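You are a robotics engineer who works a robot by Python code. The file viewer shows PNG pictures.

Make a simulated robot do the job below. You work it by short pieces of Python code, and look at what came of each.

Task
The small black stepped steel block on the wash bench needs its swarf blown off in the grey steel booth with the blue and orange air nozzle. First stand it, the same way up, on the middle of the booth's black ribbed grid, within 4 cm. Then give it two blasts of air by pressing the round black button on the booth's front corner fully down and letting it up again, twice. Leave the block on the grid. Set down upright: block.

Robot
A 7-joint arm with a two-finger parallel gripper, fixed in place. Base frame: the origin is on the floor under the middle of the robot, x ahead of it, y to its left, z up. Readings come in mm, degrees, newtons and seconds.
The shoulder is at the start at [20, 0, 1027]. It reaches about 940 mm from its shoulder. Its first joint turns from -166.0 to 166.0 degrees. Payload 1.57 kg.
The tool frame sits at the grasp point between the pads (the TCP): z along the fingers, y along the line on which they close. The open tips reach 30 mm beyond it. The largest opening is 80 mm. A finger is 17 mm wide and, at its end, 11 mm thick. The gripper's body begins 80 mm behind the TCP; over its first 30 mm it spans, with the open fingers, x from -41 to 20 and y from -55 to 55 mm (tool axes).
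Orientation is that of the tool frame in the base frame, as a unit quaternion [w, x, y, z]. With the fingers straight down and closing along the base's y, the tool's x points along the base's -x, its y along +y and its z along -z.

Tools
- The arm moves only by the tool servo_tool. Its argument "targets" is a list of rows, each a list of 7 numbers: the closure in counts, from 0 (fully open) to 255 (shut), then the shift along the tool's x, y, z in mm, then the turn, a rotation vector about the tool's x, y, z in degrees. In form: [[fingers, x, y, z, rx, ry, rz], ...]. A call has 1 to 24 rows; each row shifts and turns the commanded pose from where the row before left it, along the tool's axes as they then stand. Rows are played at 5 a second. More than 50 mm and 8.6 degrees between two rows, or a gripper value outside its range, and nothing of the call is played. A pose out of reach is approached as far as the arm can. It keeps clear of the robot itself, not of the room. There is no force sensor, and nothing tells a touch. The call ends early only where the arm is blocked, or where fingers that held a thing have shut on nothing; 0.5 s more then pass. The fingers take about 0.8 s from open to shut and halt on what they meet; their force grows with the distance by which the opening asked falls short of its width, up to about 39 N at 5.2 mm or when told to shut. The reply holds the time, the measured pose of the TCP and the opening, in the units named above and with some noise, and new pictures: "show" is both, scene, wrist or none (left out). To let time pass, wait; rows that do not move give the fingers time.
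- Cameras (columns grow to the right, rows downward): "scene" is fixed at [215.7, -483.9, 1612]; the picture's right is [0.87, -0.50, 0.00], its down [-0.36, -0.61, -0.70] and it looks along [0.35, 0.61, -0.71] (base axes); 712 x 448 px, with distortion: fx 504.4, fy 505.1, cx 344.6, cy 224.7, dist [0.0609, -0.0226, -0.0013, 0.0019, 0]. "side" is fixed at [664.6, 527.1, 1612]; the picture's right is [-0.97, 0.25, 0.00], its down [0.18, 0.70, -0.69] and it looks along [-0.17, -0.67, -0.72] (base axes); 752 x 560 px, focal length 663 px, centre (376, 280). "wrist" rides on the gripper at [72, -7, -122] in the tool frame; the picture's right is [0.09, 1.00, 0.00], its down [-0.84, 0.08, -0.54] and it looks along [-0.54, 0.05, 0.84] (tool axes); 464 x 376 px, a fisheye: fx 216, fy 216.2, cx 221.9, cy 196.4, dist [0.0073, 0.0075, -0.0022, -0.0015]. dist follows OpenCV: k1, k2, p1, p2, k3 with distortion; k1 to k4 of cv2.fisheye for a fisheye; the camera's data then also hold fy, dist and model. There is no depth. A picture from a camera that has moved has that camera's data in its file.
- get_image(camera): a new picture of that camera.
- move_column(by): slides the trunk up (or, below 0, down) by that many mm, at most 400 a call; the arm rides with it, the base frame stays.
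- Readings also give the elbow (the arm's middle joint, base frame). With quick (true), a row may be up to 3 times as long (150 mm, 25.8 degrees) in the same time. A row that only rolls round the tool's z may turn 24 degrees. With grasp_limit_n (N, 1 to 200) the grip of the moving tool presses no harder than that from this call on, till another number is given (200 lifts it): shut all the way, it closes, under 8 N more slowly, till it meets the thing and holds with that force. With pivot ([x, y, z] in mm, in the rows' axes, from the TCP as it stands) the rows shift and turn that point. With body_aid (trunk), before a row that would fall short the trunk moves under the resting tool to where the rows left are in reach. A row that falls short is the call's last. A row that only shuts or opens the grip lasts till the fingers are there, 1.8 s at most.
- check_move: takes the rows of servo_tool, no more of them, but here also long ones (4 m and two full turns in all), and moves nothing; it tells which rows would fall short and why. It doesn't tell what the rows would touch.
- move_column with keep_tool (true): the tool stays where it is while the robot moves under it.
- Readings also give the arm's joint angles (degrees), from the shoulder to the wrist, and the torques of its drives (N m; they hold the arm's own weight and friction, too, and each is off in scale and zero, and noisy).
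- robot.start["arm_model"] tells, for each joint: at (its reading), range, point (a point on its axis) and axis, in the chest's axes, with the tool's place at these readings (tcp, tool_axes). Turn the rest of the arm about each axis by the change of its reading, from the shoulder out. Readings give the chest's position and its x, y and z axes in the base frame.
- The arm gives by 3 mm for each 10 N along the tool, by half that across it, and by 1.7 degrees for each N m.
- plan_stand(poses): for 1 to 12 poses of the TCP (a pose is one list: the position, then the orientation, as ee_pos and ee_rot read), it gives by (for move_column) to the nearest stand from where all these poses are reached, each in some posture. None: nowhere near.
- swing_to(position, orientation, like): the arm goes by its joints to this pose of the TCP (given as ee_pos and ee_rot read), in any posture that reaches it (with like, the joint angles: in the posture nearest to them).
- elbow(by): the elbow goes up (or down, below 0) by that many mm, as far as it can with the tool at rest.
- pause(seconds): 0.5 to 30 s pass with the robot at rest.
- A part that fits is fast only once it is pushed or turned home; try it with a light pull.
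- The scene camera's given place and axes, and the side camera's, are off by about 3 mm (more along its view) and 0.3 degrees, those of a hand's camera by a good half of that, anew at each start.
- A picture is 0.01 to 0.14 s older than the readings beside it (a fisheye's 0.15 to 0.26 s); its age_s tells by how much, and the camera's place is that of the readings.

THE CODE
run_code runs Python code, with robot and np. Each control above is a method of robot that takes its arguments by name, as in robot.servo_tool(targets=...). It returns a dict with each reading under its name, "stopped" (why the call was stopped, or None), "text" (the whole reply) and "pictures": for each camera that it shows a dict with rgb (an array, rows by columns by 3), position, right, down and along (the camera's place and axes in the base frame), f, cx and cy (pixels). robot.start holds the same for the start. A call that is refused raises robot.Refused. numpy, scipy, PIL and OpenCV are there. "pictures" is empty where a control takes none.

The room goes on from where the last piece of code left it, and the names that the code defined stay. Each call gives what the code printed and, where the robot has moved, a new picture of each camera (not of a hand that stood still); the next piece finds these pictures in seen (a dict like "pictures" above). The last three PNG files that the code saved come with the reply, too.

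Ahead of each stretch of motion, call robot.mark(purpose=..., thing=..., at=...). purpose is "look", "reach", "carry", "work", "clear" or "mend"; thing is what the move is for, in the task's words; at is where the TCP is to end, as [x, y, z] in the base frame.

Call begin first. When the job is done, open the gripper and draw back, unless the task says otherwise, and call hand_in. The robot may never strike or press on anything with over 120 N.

Request:
begin()

```text
The code runs in /workdir/runs/start0.
time_s: 0.0
ee_pos: [486.8, 32.6, 1197.4]
ee_rot: [0.0, 0.0, 1.0, 0.0]
gripper_width: 80.1
joint angles: [-11.5, 13.6, -9.8, 74.0, 2.3, 92.6, 2.0]
joint torques: [-0.64, -14.04, -0.64, -6.89, 0.07, 0.06, 0.1]
elbow: [139.5, 18.3, 1370.2]
trunk travel left (down, up): [-42.0, 73.0]
chest position: [-0.4, 0.1, 1027.0]
chest axes: [[1.0, 0.0, 0.0], [0.0, 1.0, 0.0], [0.0, 0.0, 1.0]]
at 0 s; pictures: scene, wrist, side
```

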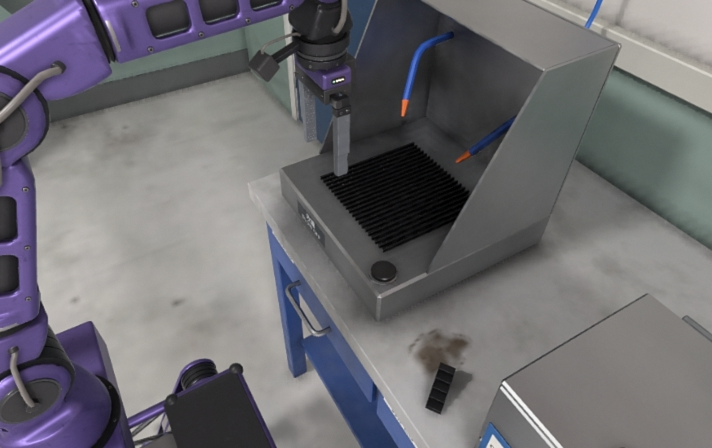

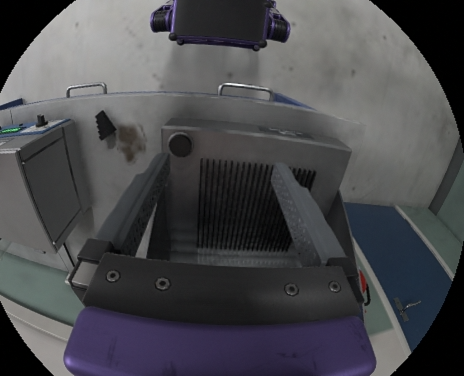

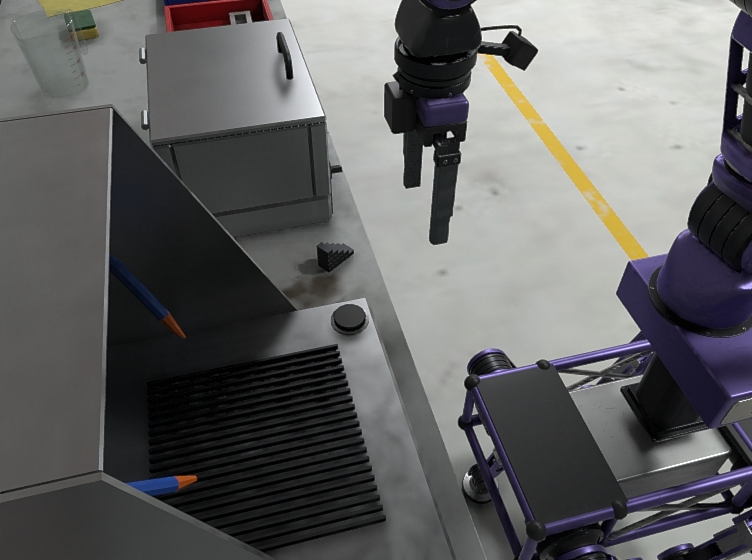

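```python
import cv2, json
from PIL import Image
S=robot.start
print(S.keys())
for k,v in S['pictures'].items():
    print(k,{a:(b if a!='rgb' else b.shape) for a,b in v.items()})
print(S['arm_model'])
P0=S['pictures']
def crop(p,box,s,name,gain=1.0,gamma=1.0):
    im=p['rgb'] if isinstance(p,dict) else p
    x0,y0,x1,y1=box
    c=im[y0:y1,x0:x1].astype(np.float32)
    c=np.clip(255*(c*gain/255)**gamma,0,255).astype(np.uint8)
    c=cv2.resize(c,None,fx=s,fy=s,interpolation=cv2.INTER_CUBIC)
    Image.fromarray(c).save(name)
crop(P0['scene'],(405,345,485,425),12,'a.png',gamma=0.55)
crop(P0['side'],(295,220,375,300),12,'b.png',gamma=0.55)
crop(P0['wrist'],(75,90,155,170),12,'c.png',gamma=0.55)
```

```text
dict_keys(['stopped', 'text', 'time_s', 'ee_pos', 'ee_rot', 'gripper_width', 'joint angles', 'joint torques', 'elbow', 'trunk travel left (down, up)', 'chest position', 'chest axes', 'pictures', 'arm_model'])
scene {'position': array([ 215.7, -483.9, 1612. ]), 'right': array([ 0.8651, -0.5017,  0.    ]), 'down': array([-0.3563, -0.6145, -0.7039]), 'along': array([ 0.3531,  0.6089, -0.7103]), 'f': 504.4, 'cx': 344.6, 'cy': 224.7, 'fy': 505.1, 'dist': array([ 0.0609, -0.0226, -0.0013,  0.0019,  0.    ]), 'model': 'radial', 'age_s': 0.118, 'rgb': (448, 712, 3)}
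wrist {'position': array([ 413.6,   23.8, 1318.9]), 'right': array([-9.290e-02,  9.956e-01, -6.000e-04]), 'down': array([0.8368, 0.0784, 0.5419]), 'along': array([ 0.5396,  0.0499, -0.8404]), 'f': 216.0, 'cx': 221.9, 'cy': 196.4, 'fy': 216.2, 'dist': array([ 0.0073,  0.0075, -0.0022, -0.0015]), 'model': 'fisheye', 'age_s': 0.259, 'rgb': (376, 464, 3)}
side {'position': array([ 664.6,  527.1, 1612. ]), 'right': array([-0.9681,  0.2507,  0.    ]), 'down': array([ 0.181 ,  0.6991, -0.6917]), 'along': array([-0.1734, -0.6696, -0.7222]), 'f': 663.3, 'cx': 376.0, 'cy': 280.0, 'age_s': 0.088, 'rgb': (560, 752, 3)}
{'at': [-11.5, 13.56, -9.83, 74.04, 2.3, 92.59, 2.03], 'range': [[-164.0, 164.0], [-84.0, 118.0], [-147.0, 147.0], [2.0, 147.0], [-164.0, 164.0], [-115.0, 115.0], [-172.0, 172.0]], 'point': [[20.0, 0.0, -150.0], [20.0, 0.0, 0.0], [44.8, 5.0, 105.0], [137.7, 17.7, 341.6], [247.9, 23.0, 382.6], [485.5, 31.5, 393.4], [485.5, 31.5, 323.4]], 'axis': [[0.0, 0.0, -1.0], [-0.1993, 0.9799, 0.0], [0.2298, 0.0467, 0.9721], [-0.0338, 0.9986, -0.04], [0.9983, 0.0356, 0.0451], [-0.0356, 0.9994, 0.0], [0.0, 0.0, -1.0]], 'slides': [False, False, False, False, False, False, False], 'tcp': [485.5, 31.5, 168.4], 'tool_axes': [[-1.0, -0.0001, 0.0], [-0.0001, 1.0, 0.0], [0.0, 0.0, -1.0]]}
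at 0 s; pictures: a.png, b.png, c.png
```

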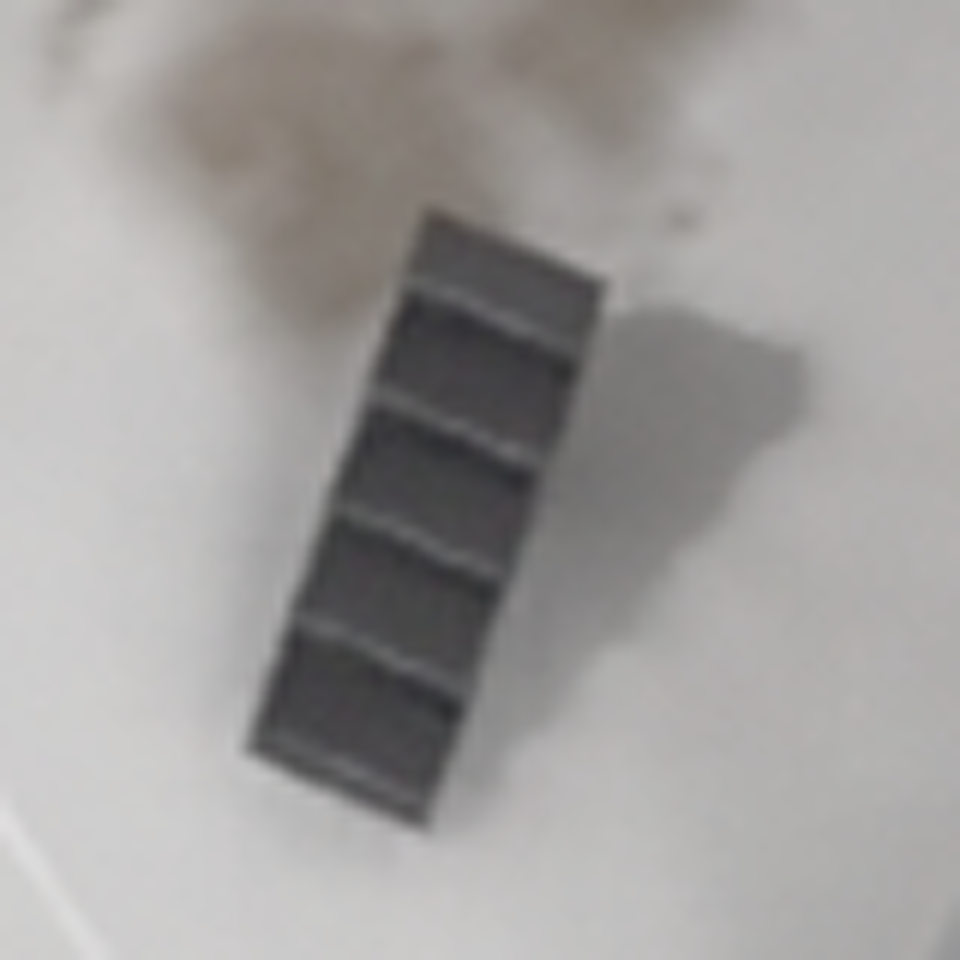

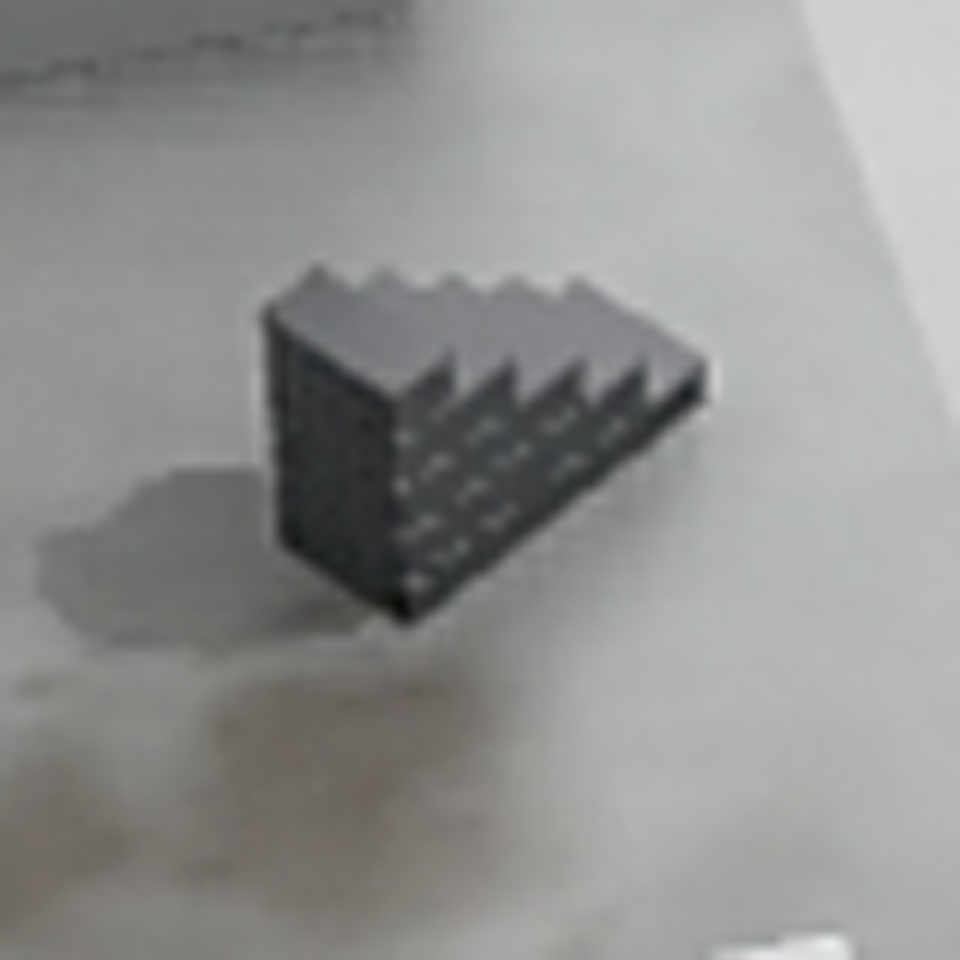

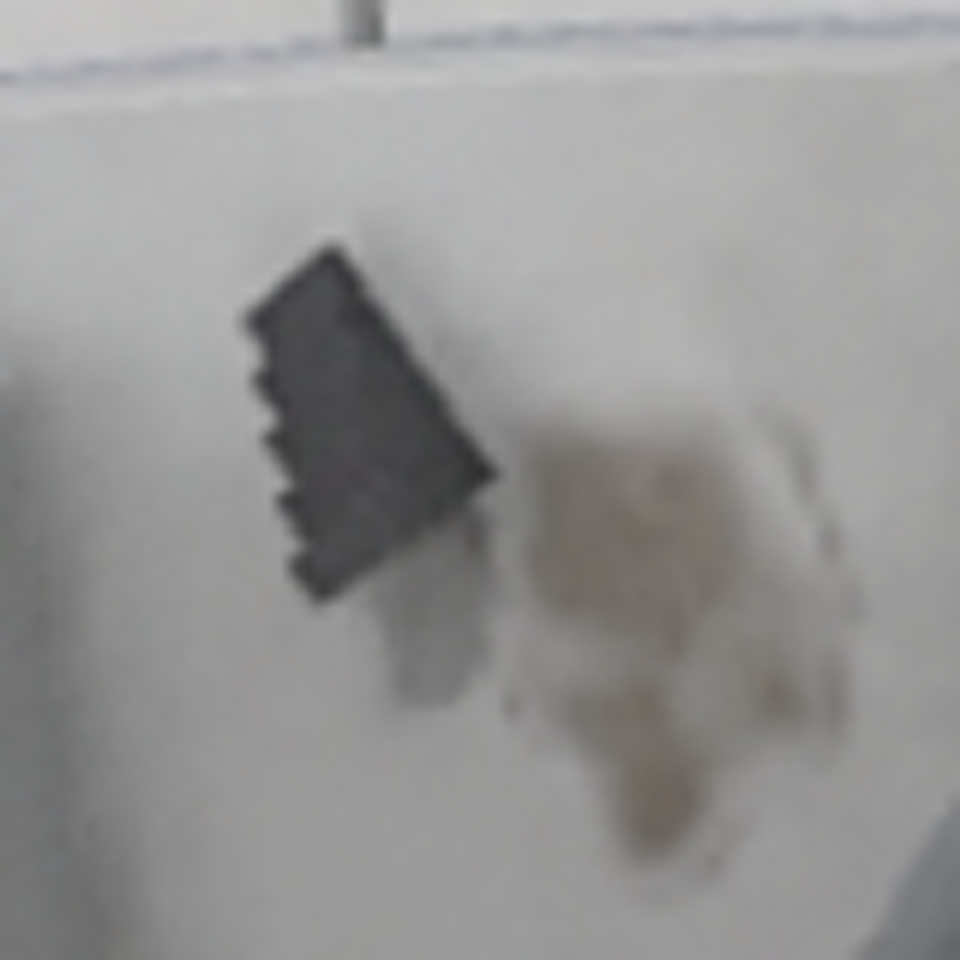

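```python
from scipy.spatial.transform import Rotation as Rot
from scipy.optimize import least_squares
np.set_printoptions(precision=1,suppress=True)
def KM(p): return np.array([[p['f'],0,p['cx']],[0,p.get('fy',p['f']),p['cy']],[0,0,1.]])
def RM(p): return np.array([p['right'],p['down'],p['along']])
def ray(p,uv):
    uv=np.array(uv,float).reshape(1,1,2)
    m=p.get('model')
    if m=='fisheye': n=cv2.fisheye.undistortPoints(uv,KM(p),np.array(p['dist'],float))
    elif m=='radial': n=cv2.undistortPoints(uv,KM(p),np.array(p['dist'],float))
    else: n=cv2.undistortPoints(uv,KM(p),np.zeros(5))
    d=RM(p).T@np.array([*n.ravel(),1.]); return np.array(p['position'],float),d/np.linalg.norm(d)
def proj(p,X):
    X=np.atleast_2d(np.array(X,float)); c=(X-p['position'])@RM(p).T
    m=p.get('model')
    if m=='fisheye': u,_=cv2.fisheye.projectPoints(c.reshape(-1,1,3),np.zeros(3),np.zeros(3),KM(p),np.array(p['dist'],float))
    else: u,_=cv2.projectPoints(c.reshape(-1,1,3),np.zeros(3),np.zeros(3),KM(p),np.array(p['dist'],float) if m else np.zeros(5))
    return u.reshape(-1,2)
def tri(*obs):
    A=np.zeros((3,3));b=np.zeros(3);rs=[ray(p,uv) for p,uv in obs]
    for o,d in rs:
        M=np.eye(3)-np.outer(d,d);A+=M;b+=M@o
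    X=np.linalg.solve(A,b)
    return X,[round(float(np.linalg.norm(np.cross(X-o,d))),1) for o,d in rs]
def onz(p,uv,z):
    o,d=ray(p,uv);return o+d*(z-o[2])/d[2]
def cp(box,s,u,v): return (box[0]+(u+.5)/s-.5, box[1]+(v+.5)/s-.5)
sc,sd,wr=P0['scene'],P0['side'],P0['wrist']
A=lambda u,v:(sc,cp((405,345),12,u,v))
B=lambda u,v:(sd,cp((295,220),12,u,v))
C=lambda u,v:(wr,cp((75,90),12,u,v))
print('top back L',tri(A(428,205),B(397,397)))
print('top back R',tri(A(610,282),B(263,313)), tri(A(610,282),B(263,313),C(315,605)))
print('top front L',tri(A(405,283),B(452,350)))
print('top front R',tri(A(583,355),B(320,262)))
print('low front L',tri(A(255,725),B(708,358)))
print('low front R',tri(A(437,803),B(578,278)))
print('bot front L',tri(A(245,750),B(708,398)),tri(A(245,750),B(708,398),C(335,240)))
crop(sc,(260,100,560,330),4,'a.png',gamma=0.6)
crop(sd,(120,270,440,560),4,'b.png',gamma=0.6)
crop(wr,(140,100,370,280),5,'c.png',gamma=0.6)
```

```text
top back L (array([ 549.9, -208.1,  899.3]), [1.7, 1.7])
top back R (array([ 563.5, -228.3,  899. ]), [1.8, 1.8]) (array([ 561.9, -230. ,  899.8]), [2.0, 3.2, 3.3])
top front L (array([ 540.9, -215.4,  898.8]), [2.0, 2.0])
top front R (array([ 554.2, -234.9,  899.8]), [2.2, 2.2])
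low front L (array([ 501.7, -241.7,  863.9]), [1.7, 1.7])
low front R (array([ 515.4, -261.3,  864.2]), [1.7, 1.7])
bot front L (array([ 501.7, -241.4,  856.5]), [2.0, 2.0]) (array([ 500.4, -242.7,  857.4]), [1.9, 3.0, 2.7])
at 0 s; pictures: a.png, b.png, c.png
```

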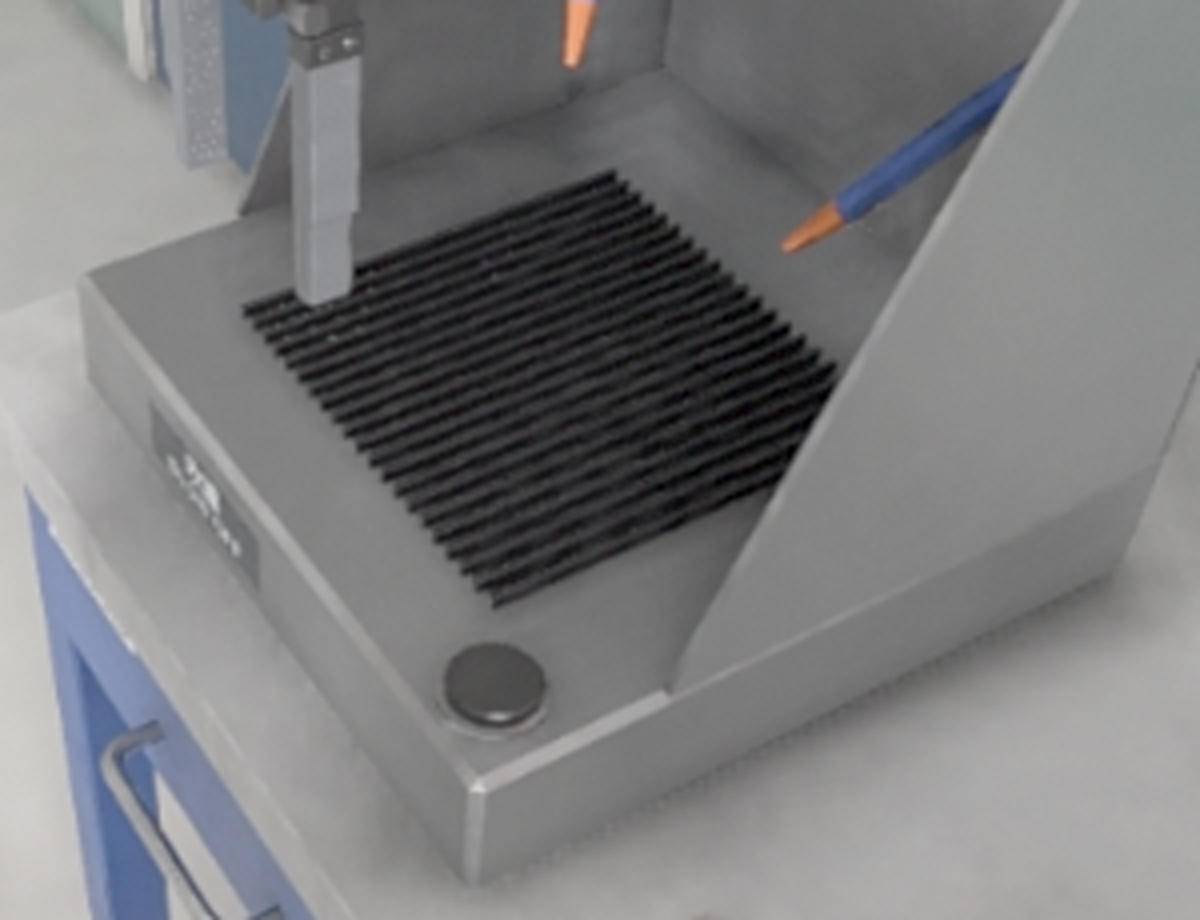

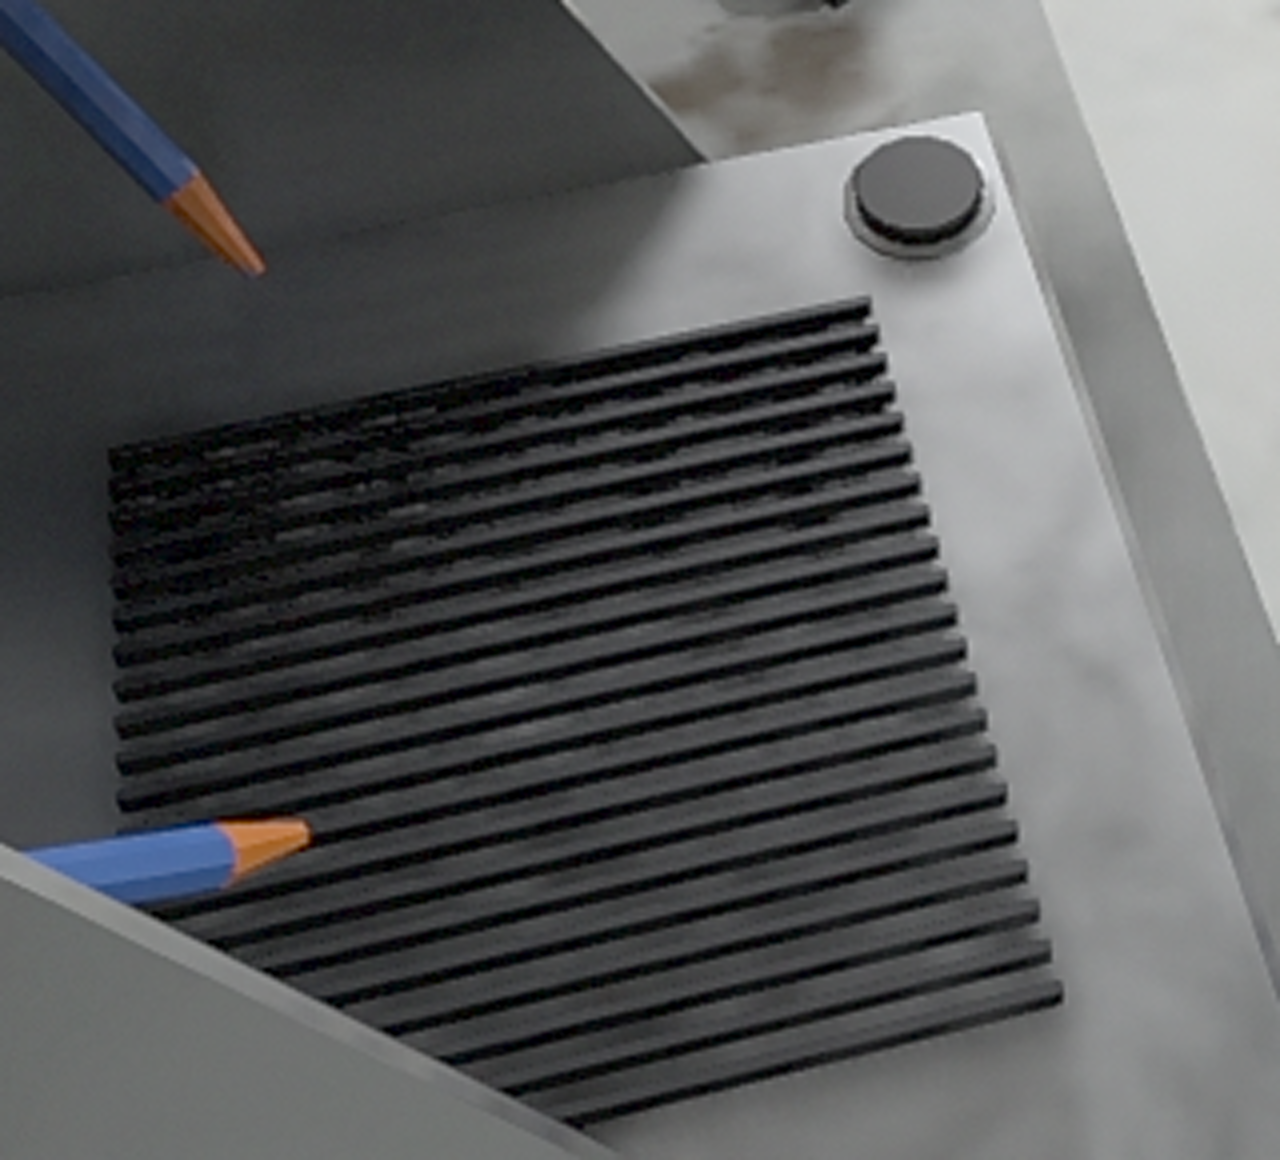

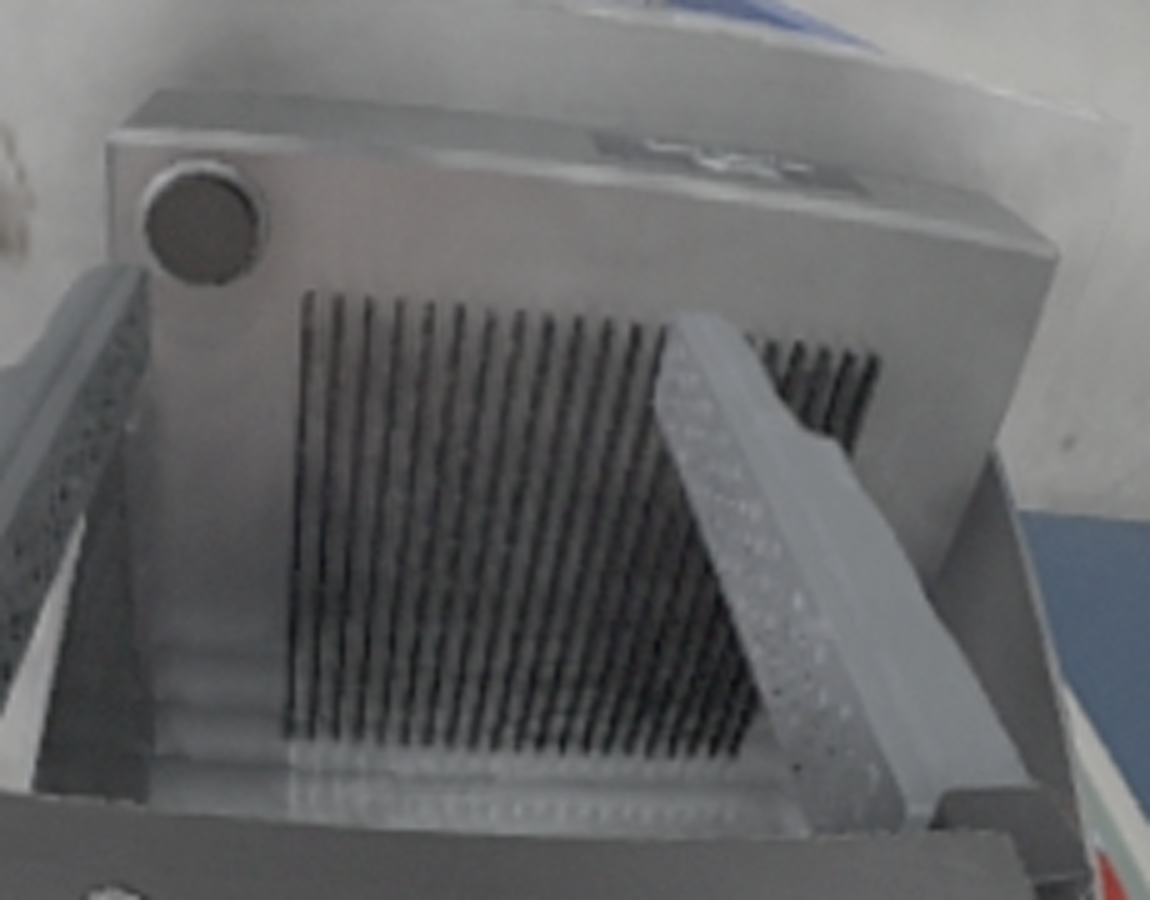

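```python
A2=lambda u,v:(sc,cp((260,100),4,u,v))
B2=lambda u,v:(sd,cp((120,270),4,u,v))
C2=lambda u,v:(wr,cp((140,100),5,u,v))
print('button',tri(A2(494,680),B2(919,183)),tri(A2(494,680),B2(919,183),C2(200,230)))
print('grid FR',tri(A2(494,602),B2(870,298)),tri(A2(494,602),B2(870,298),C2(309,294)))
print('grid FL',tri(A2(245,308),B2(1060,985)),tri(A2(245,308),B2(1060,985),C2(877,356)))
print('corner FR',tri(A2(478,787),B2(982,112)),tri(A2(478,787),B2(982,112),C2(108,138)))
print('wall R foot',tri(A2(668,692),B2(708,160)))
print('nozzle R',tri(A2(785,247),B2(260,270)))
print('nozzle R base',tri(A2(842,210),B2(180,186)))
print('nozzle L',tri(A2(571,66),B2(312,833)))
print('nozzle L base',tri(A2(581,3),B2(228,853)))
print('roof front R',tri((sc,(544,70)),(sd,(112,105))))
print('corner FR bottom',onz(*A2(473,885),856.5))
for z in (915,920,925):
    print(z,'grid BL',onz(*A2(614,172),z),'BR',onz(*B2(108,452),z), 'FL corner',onz(*A2(80,277),z),'wall L foot',onz(*A2(240,213),z), 'back L',onz(*A2(662,68),z))
crop(sc,(230,0,712,448),2.5,'a.png',gamma=0.7)
crop(sd,(0,0,560,560),2.2,'b.png',gamma=0.7)
```

```text
button (array([552.9, -37.9, 943.1]), [1.9, 1.9]) (array([552.1, -39.7, 943.2]), [2.5, 2.5, 2.5])
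grid FR (array([578.9,   2.4, 939.6]), [1.4, 1.4]) (array([577.7,   1. , 939. ]), [1.9, 2.3, 2.4])
grid FL (array([578.9, 237.6, 939.7]), [1.4, 1.4]) (array([578.4, 236. , 938. ]), [2.8, 1.5, 2.8])
corner FR (array([522.1, -74.5, 930.6]), [2.2, 2.2]) (array([521.3, -76.8, 931.2]), [3.0, 3.0, 3.2])
wall R foot (array([618.7, -74.2, 933.4]), [1.5, 1.5])
nozzle R (array([ 750.2,   37.2, 1048.3]), [2.2, 2.2])
nozzle R base (array([ 765.6,   23.3, 1072. ]), [2.2, 2.2])
nozzle L (array([ 749.6,  205.9, 1046.9]), [0.8, 0.8])
nozzle L base (array([ 763.6,  220.1, 1070.8]), [1.4, 1.4])
roof front R (array([ 766.1,  -72.1, 1270.7]), [2.6, 2.6])
corner FR bottom [522.1 -72.9 856.5]
915 grid BL [832.6 264.7 915. ] BR [823.8 -17.7 915. ] FL corner [525.4 332.7 915. ] wall L foot [627.8 339.4 915. ] back L [919.7 336.8 915. ]
920 grid BL [828.1 259.3 920. ] BR [822.6 -13.8 920. ] FL corner [523.2 326.9 920. ] wall L foot [624.8 333.5 920. ] back L [914.6 330.9 920. ]
925 grid BL [823.7 253.9 925. ] BR [821.5  -9.9 925. ] FL corner [520.9 321.  925. ] wall L foot [621.9 327.6 925. ] back L [909.6 325.  925. ]
at 0 s; pictures: a.png, b.png
```

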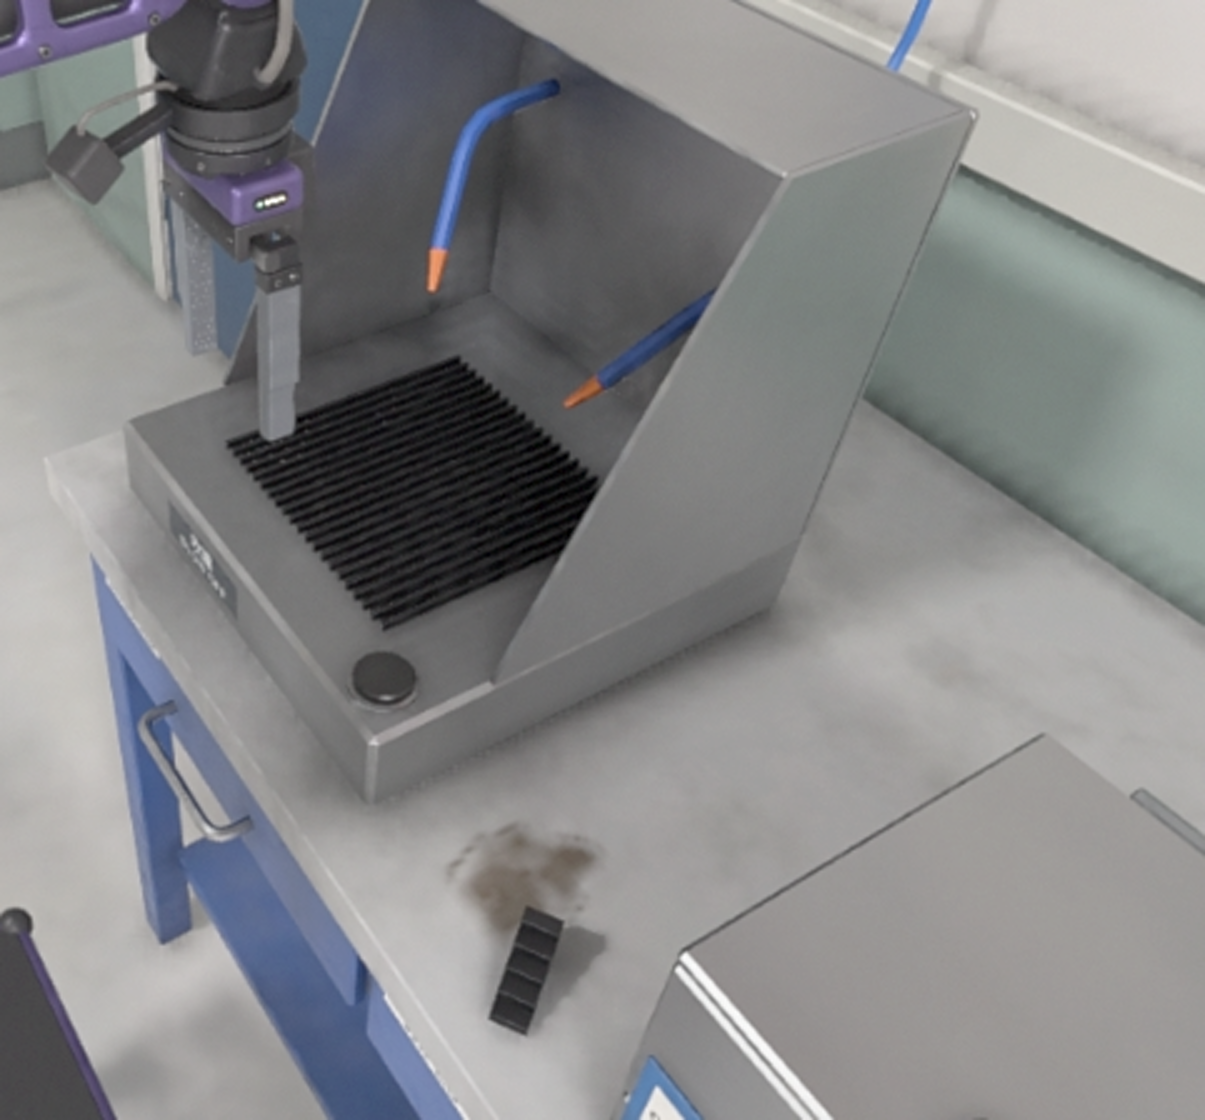

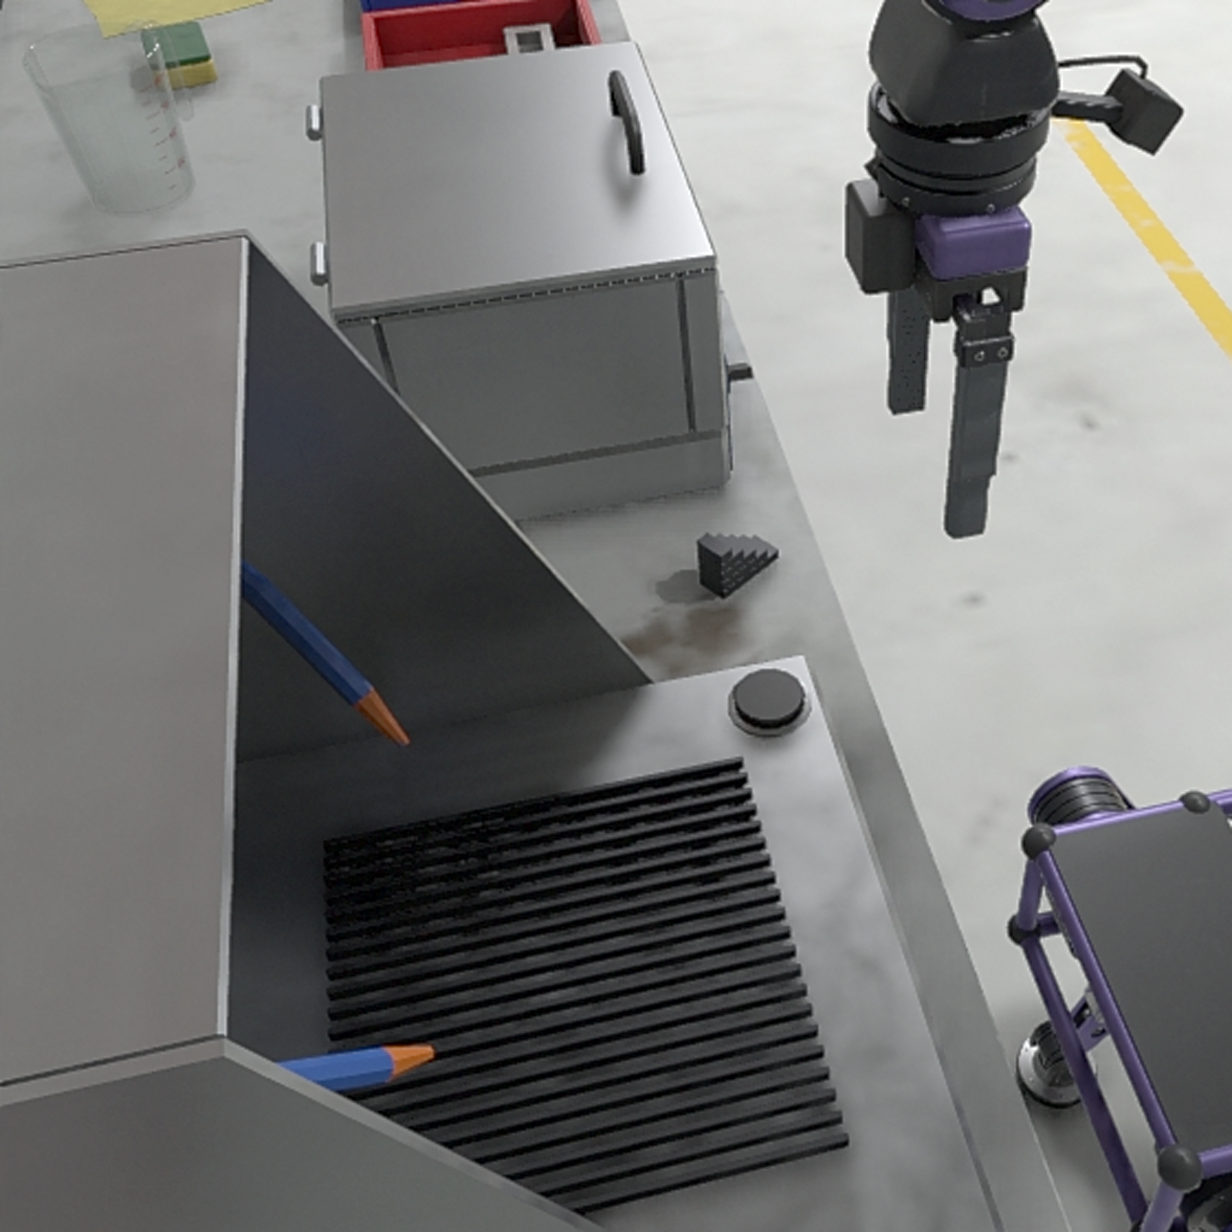

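```python
z=939.3
print('grid BL',onz(*A2(614,172),z),'BR',onz(*B2(108,452),z))
A3=lambda u,v:(sc,cp((230,0),2.5,u,v))
B3=lambda u,v:(sd,cp((0,0),2.2,u,v))
print('box top front',tri(A3(683,953),B3(714,256)))
print('box top back',tri(A3(1043,734),B3(332,310)))
print('box foot front',onz(*B3(728,484),856.5))
print('roof front L',onz(*B3(226,1036),1270.7))
def overlay(p,box,s,name,segs=(),pts=(),gamma=0.6):
    x0,y0,x1,y1=box
    c=p['rgb'][y0:y1,x0:x1].astype(np.float32)
    c=np.clip(255*(c/255)**gamma,0,255).astype(np.uint8)
    c=np.ascontiguousarray(cv2.resize(c,None,fx=s,fy=s,interpolation=cv2.INTER_CUBIC))
    f=lambda X:tuple(int(round(v)) for v in ((proj(p,X)[0]-[x0,y0]+.5)*s-.5))
    for a,b in segs: cv2.line(c,f(a),f(b),(255,0,0),1,cv2.LINE_AA)
    for a in pts: cv2.circle(c,f(a),3,(0,255,0),-1)
    Image.fromarray(c).save(name)
def boxsegs(o,R,lo,hi):
    import itertools
    cs=list(itertools.product(*zip(lo,hi)));out=[]
    for i,a in enumerate(cs):
        for b in cs[i+1:]:
            if sum(x!=y for x,y in zip(a,b))==1: out.append((o+R@np.array(a),o+R@np.array(b)))
    return out
def q2R(q): return Rot.from_quat([q[1],q[2],q[3],q[0]]).as_matrix()
def R2q(R):
    q=Rot.from_matrix(R).as_quat();return [float(q[3]),*map(float,q[:3])]
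def fingersegs(r):
    o=np.array(r['ee_pos']);R=q2R(r['ee_rot']);w=r['gripper_width']/2
    return boxsegs(o,R,(-8.5,w,-30),(8.5,w+11,30))+boxsegs(o,R,(-8.5,-w-11,-30),(8.5,-w,30))
fs=fingersegs(S)
overlay(sc,(280,80,380,190),9,'a.png',fs)
overlay(sd,(385,130,485,255),8,'b.png',fs)
overlay(wr,(80,120,360,280),4,'c.png',fs)
```

```text
grid BL [811.1 238.6 939.3] BR [818.2   1.3 939.3]
box top front (array([ 521.2, -327.5, 1064.1]), [2.2, 2.2])
box top back (array([ 773.7, -325.7, 1063.9]), [3.0, 3.0])
box foot front [ 522.9 -332.6  856.5]
roof front L [ 767.6  315.1 1270.7]
at 0 s; pictures: a.png, b.png, c.png
```

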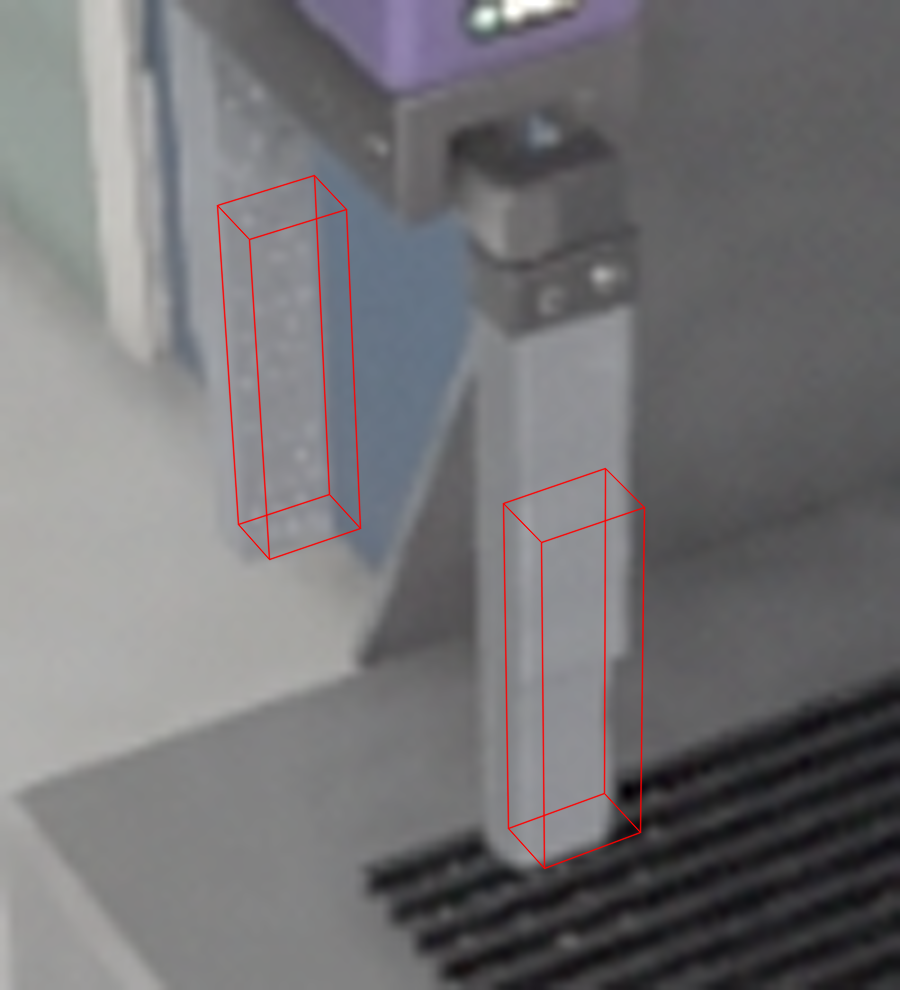

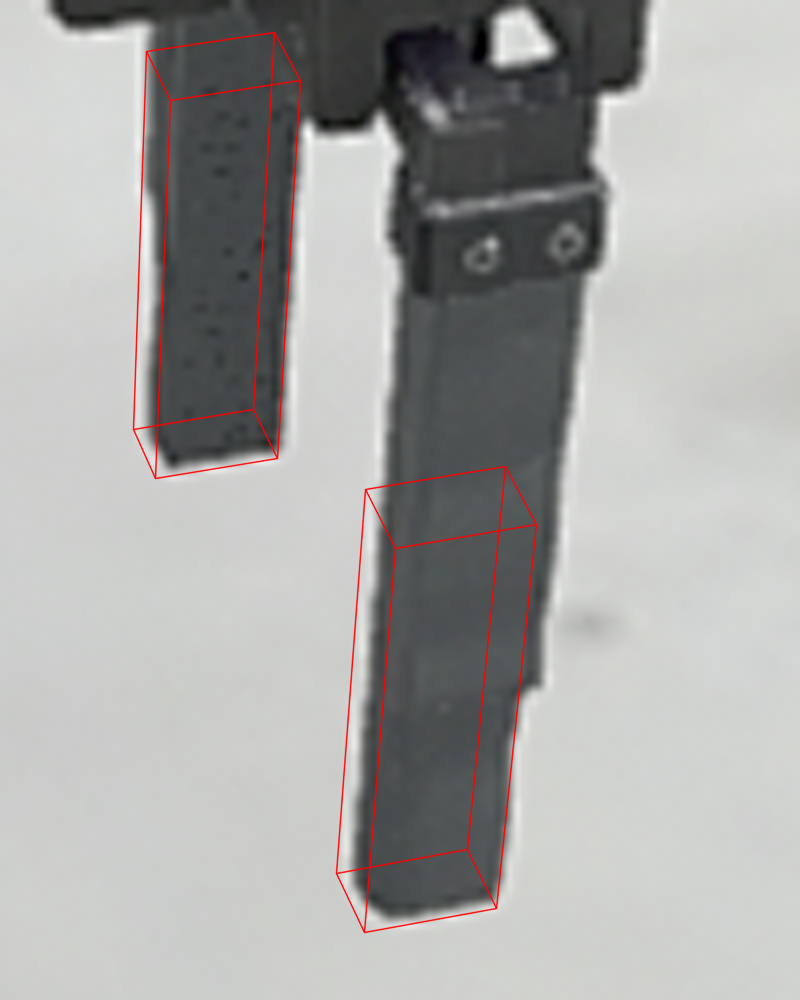

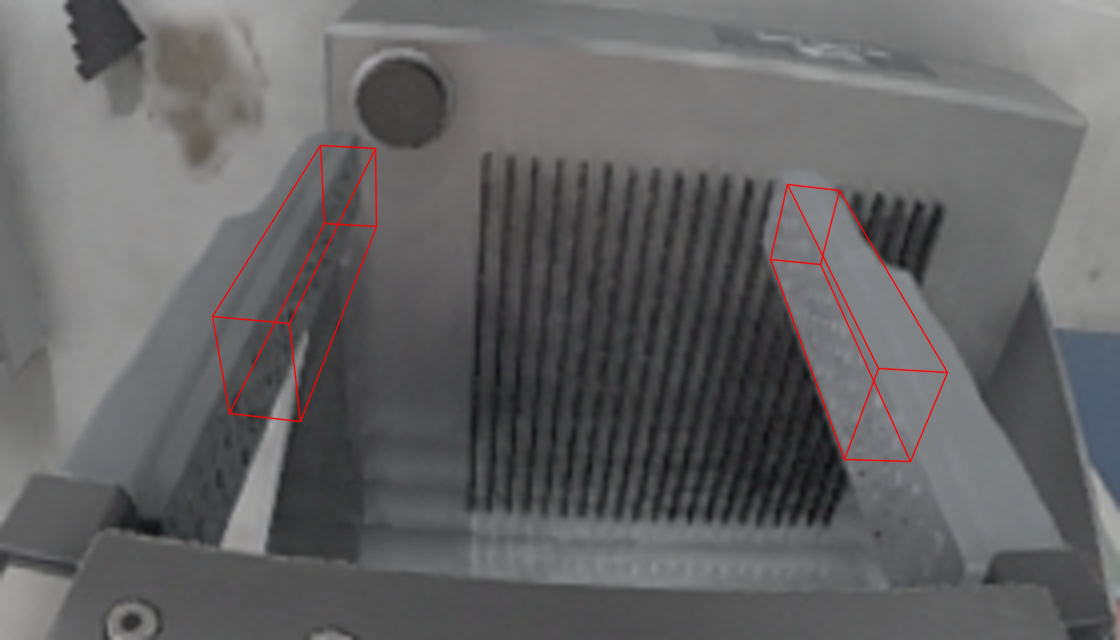

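```python
from scipy.spatial.transform import Slerp
R0=q2R([0,0,1,0])
def ori(head,tilt): return Rot.from_euler('z',head,degrees=True).as_matrix()@Rot.from_euler('y',-tilt,degrees=True).as_matrix()@R0
cmd={'p':np.array(S['ee_pos'],float),'R':q2R(S['ee_rot']),'g':0}
def rows_from(poses,start=None):
    st=start or cmd
    p,R=st['p'].copy(),st['R'].copy();rows=[]
    for (p1,R1,g) in poses:
        d=R.T@(p1-p);rv=Rot.from_matrix(R.T@R1).as_rotvec(degrees=True)
        rows.append([int(round(g)),*map(float,d),*map(float,rv)]);p,R=p1,R1
    return rows
def bez(ctrl,t):
    c=np.array(ctrl,float)
    while len(c)>1: c=c[:-1]*(1-t)+c[1:]*t
    return c[0]
def ease(n,ramp=0.3):
    t=(np.arange(n)+.5)/n;v=np.minimum(1,np.minimum(t,1-t)/ramp);return np.cumsum(v)/v.sum()
def curve(ctrl,R1,g1,n,start=None,rspan=(0,1),gspan=(0,1),ramp=0.3):
    st=start or cmd
    ctrl=[st['p']]+list(ctrl);ts=np.linspace(0,1,300);ps=np.array([bez(ctrl,t) for t in ts])
    L=np.r_[0,np.cumsum(np.linalg.norm(np.diff(ps,axis=0),axis=1))];L/=L[-1]
    sl=Slerp([0,1],Rot.from_matrix([st['R'],R1]));out=[]
    fr=lambda s,sp:float(np.clip((s-sp[0])/(sp[1]-sp[0]),0,1))
    for s in ease(n,ramp):
        out.append((bez(ctrl,np.interp(s,L,ts)),sl(fr(s,rspan)).as_matrix(),st['g']+(g1-st['g'])*fr(s,gspan)))
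    return out
def play(poses,**kw):
    r=robot.servo_tool(targets=rows_from(poses),**kw)
    cmd.update(p=poses[-1][0].copy(),R=poses[-1][1].copy(),g=poses[-1][2])
    print('stopped',r['stopped'],'t',r['time_s'],'cmd',cmd['p'],'meas',r['ee_pos'],'diff',np.array(r['ee_pos'])-cmd['p'],
      'rot err',np.round(Rot.from_matrix(q2R(r['ee_rot'])@cmd['R'].T).as_rotvec(degrees=True),2).tolist(),'w',r['gripper_width'])
    print('  q',r['joint angles'],'tau',r['joint torques'],'chest',r['chest position'])
    return r
head=34.6;tilt=15
Rg=ori(head,tilt);print(np.round(Rg,3).tolist())
e=np.array([np.cos(np.radians(head)),np.sin(np.radians(head)),0])
back=np.array([557.0,-219.0,856.0])
tip=back-16*e+[0,0,8]
G=tip-30*Rg[:,2];pre=G-65*Rg[:,2]
print(G,pre)
path=curve([pre+[0,10,110],pre],Rg,70,12,rspan=(0,.9))
rows=rows_from(path);print(np.array(rows))
print(robot.check_move(targets=rows)['text'])
place=G+np.array([697,120,939])-(back-29.3*e)
print(place)
print(robot.plan_stand(poses=[[*map(float,G),*R2q(Rg)],[*map(float,place),*R2q(Rg)],[*map(float,place+[0,0,40]),*R2q(Rg)],[553,-39,973,*R2q(ori(head,0))]])['text'])
```

```text
[[-0.795, -0.568, 0.213], [-0.548, 0.823, 0.147], [-0.259, 0.0, -0.966]]
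[ 537.4 -232.5  893. ] [ 523.6 -242.   955.8]
[[  1.   -0.8  -5.5   2.8  -0.1  -0.3  -0.6]
 [  5.   -2.1 -16.6   8.4  -0.2  -0.8  -1.9]
 [ 10.   -2.3 -27.7  14.4  -0.4  -1.3  -3.1]
 [ 18.   -0.6 -38.4  20.9  -0.6  -1.9  -4.4]
 [ 27.    3.2 -38.8  22.5  -0.6  -1.9  -4.5]
 [ 35.    7.1 -37.5  23.9  -0.6  -1.9  -4.5]
 [ 43.   10.9 -35.3  25.7  -0.6  -1.9  -4.5]
 [ 52.   14.4 -31.7  28.4  -0.6  -1.9  -4.5]
 [ 60.   16.7 -25.2  31.6  -0.6  -1.9  -4.4]
 [ 65.   12.6 -12.1  25.8  -0.2  -0.8  -1.8]
 [ 69.    6.8  -3.9  17.    0.    0.    0. ]
 [ 70.    2.   -0.6   5.9   0.    0.    0. ]]
every row is in reach
[701.6 123.1 976. ]
by: 0.0
at 0 s; pictures: scene, wrist, side
```

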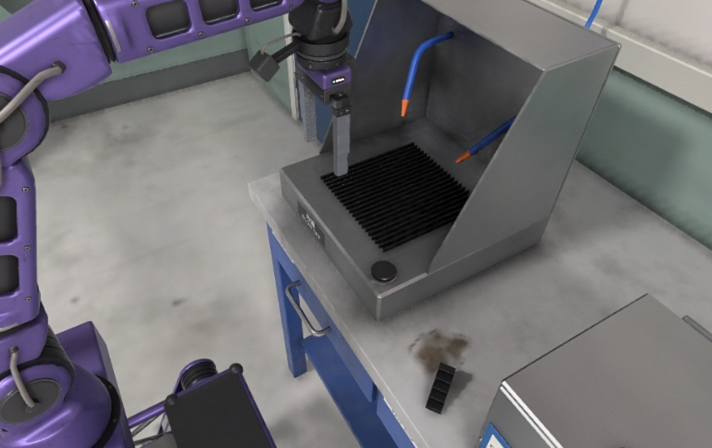

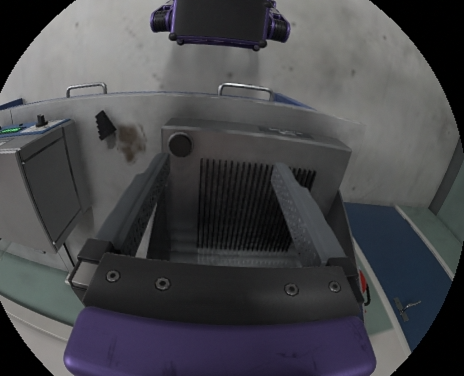

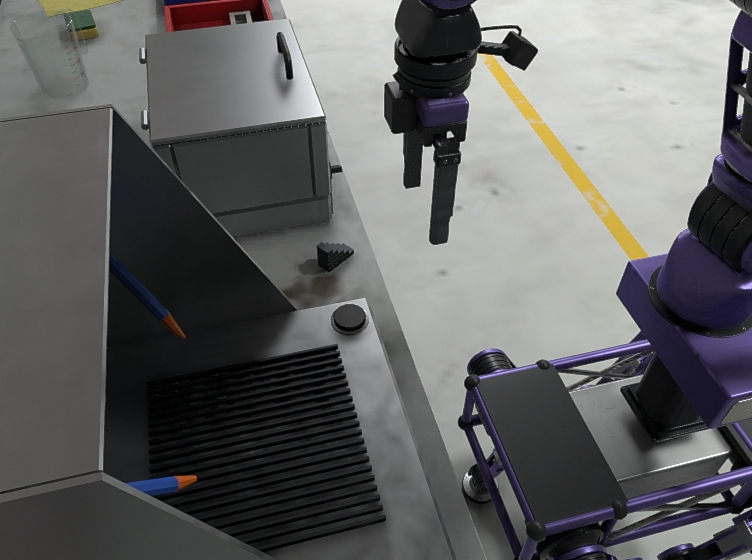

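```python
robot.mark(purpose='reach',thing='small black stepped steel block',at=[float(v) for v in G])
r1=play(path)
P1={c:robot.get_image(camera=c)['pictures'][c] for c in ('wrist','scene','side')}
def blocksegs(back,head,L=58.5,W=24.2,H=43.3,R=None):
    R=Rot.from_euler('z',head,degrees=True).as_matrix() if R is None else R
    prof=[(0,0)]
    for i in range(5): prof+= [(-L*i/5,H*(5-i)/5),(-L*(i+1)/5,H*(5-i)/5)]
    prof+=[(-L,0)];out=[]
    f=lambda a,y:back+R@np.array([a[0],y,a[1]])
    for a,b in zip(prof,prof[1:]+prof[:1]):
        out+=[(f(a,W/2),f(b,W/2)),(f(a,-W/2),f(b,-W/2)),(f(a,W/2),f(a,-W/2))]
    return out
def around(p,X,h):
    u=proj(p,X)[0].astype(int);H,W=p['rgb'].shape[:2]
    return (max(0,u[0]-h),max(0,u[1]-h),min(W,u[0]+h),min(H,u[1]+h))
sg=blocksegs(back,head)+fingersegs(r1)
for c,n in zip(('wrist','scene','side'),'abc'): overlay(P1[c],around(P1[c],G+[0,0,20],65),8,n+'.png',sg)
```

```text
stopped None t 2.8 cmd [ 523.6 -242.   955.8] meas [521.3, -243.1, 953.3] diff [-2.3 -1.1 -2.5] rot err [0.04, -0.03, -0.1] w 58.1
  q [24.5, 30.7, -9.4, 90.5, 22.8, 55.3, -79.4] tau [-0.89, -19.07, -0.97, -6.26, 0.25, -0.11, 0.15] chest [-0.4, 0.1, 1027.0]
at 3 s; pictures: scene, wrist, side, a.png, b.png, c.png
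```

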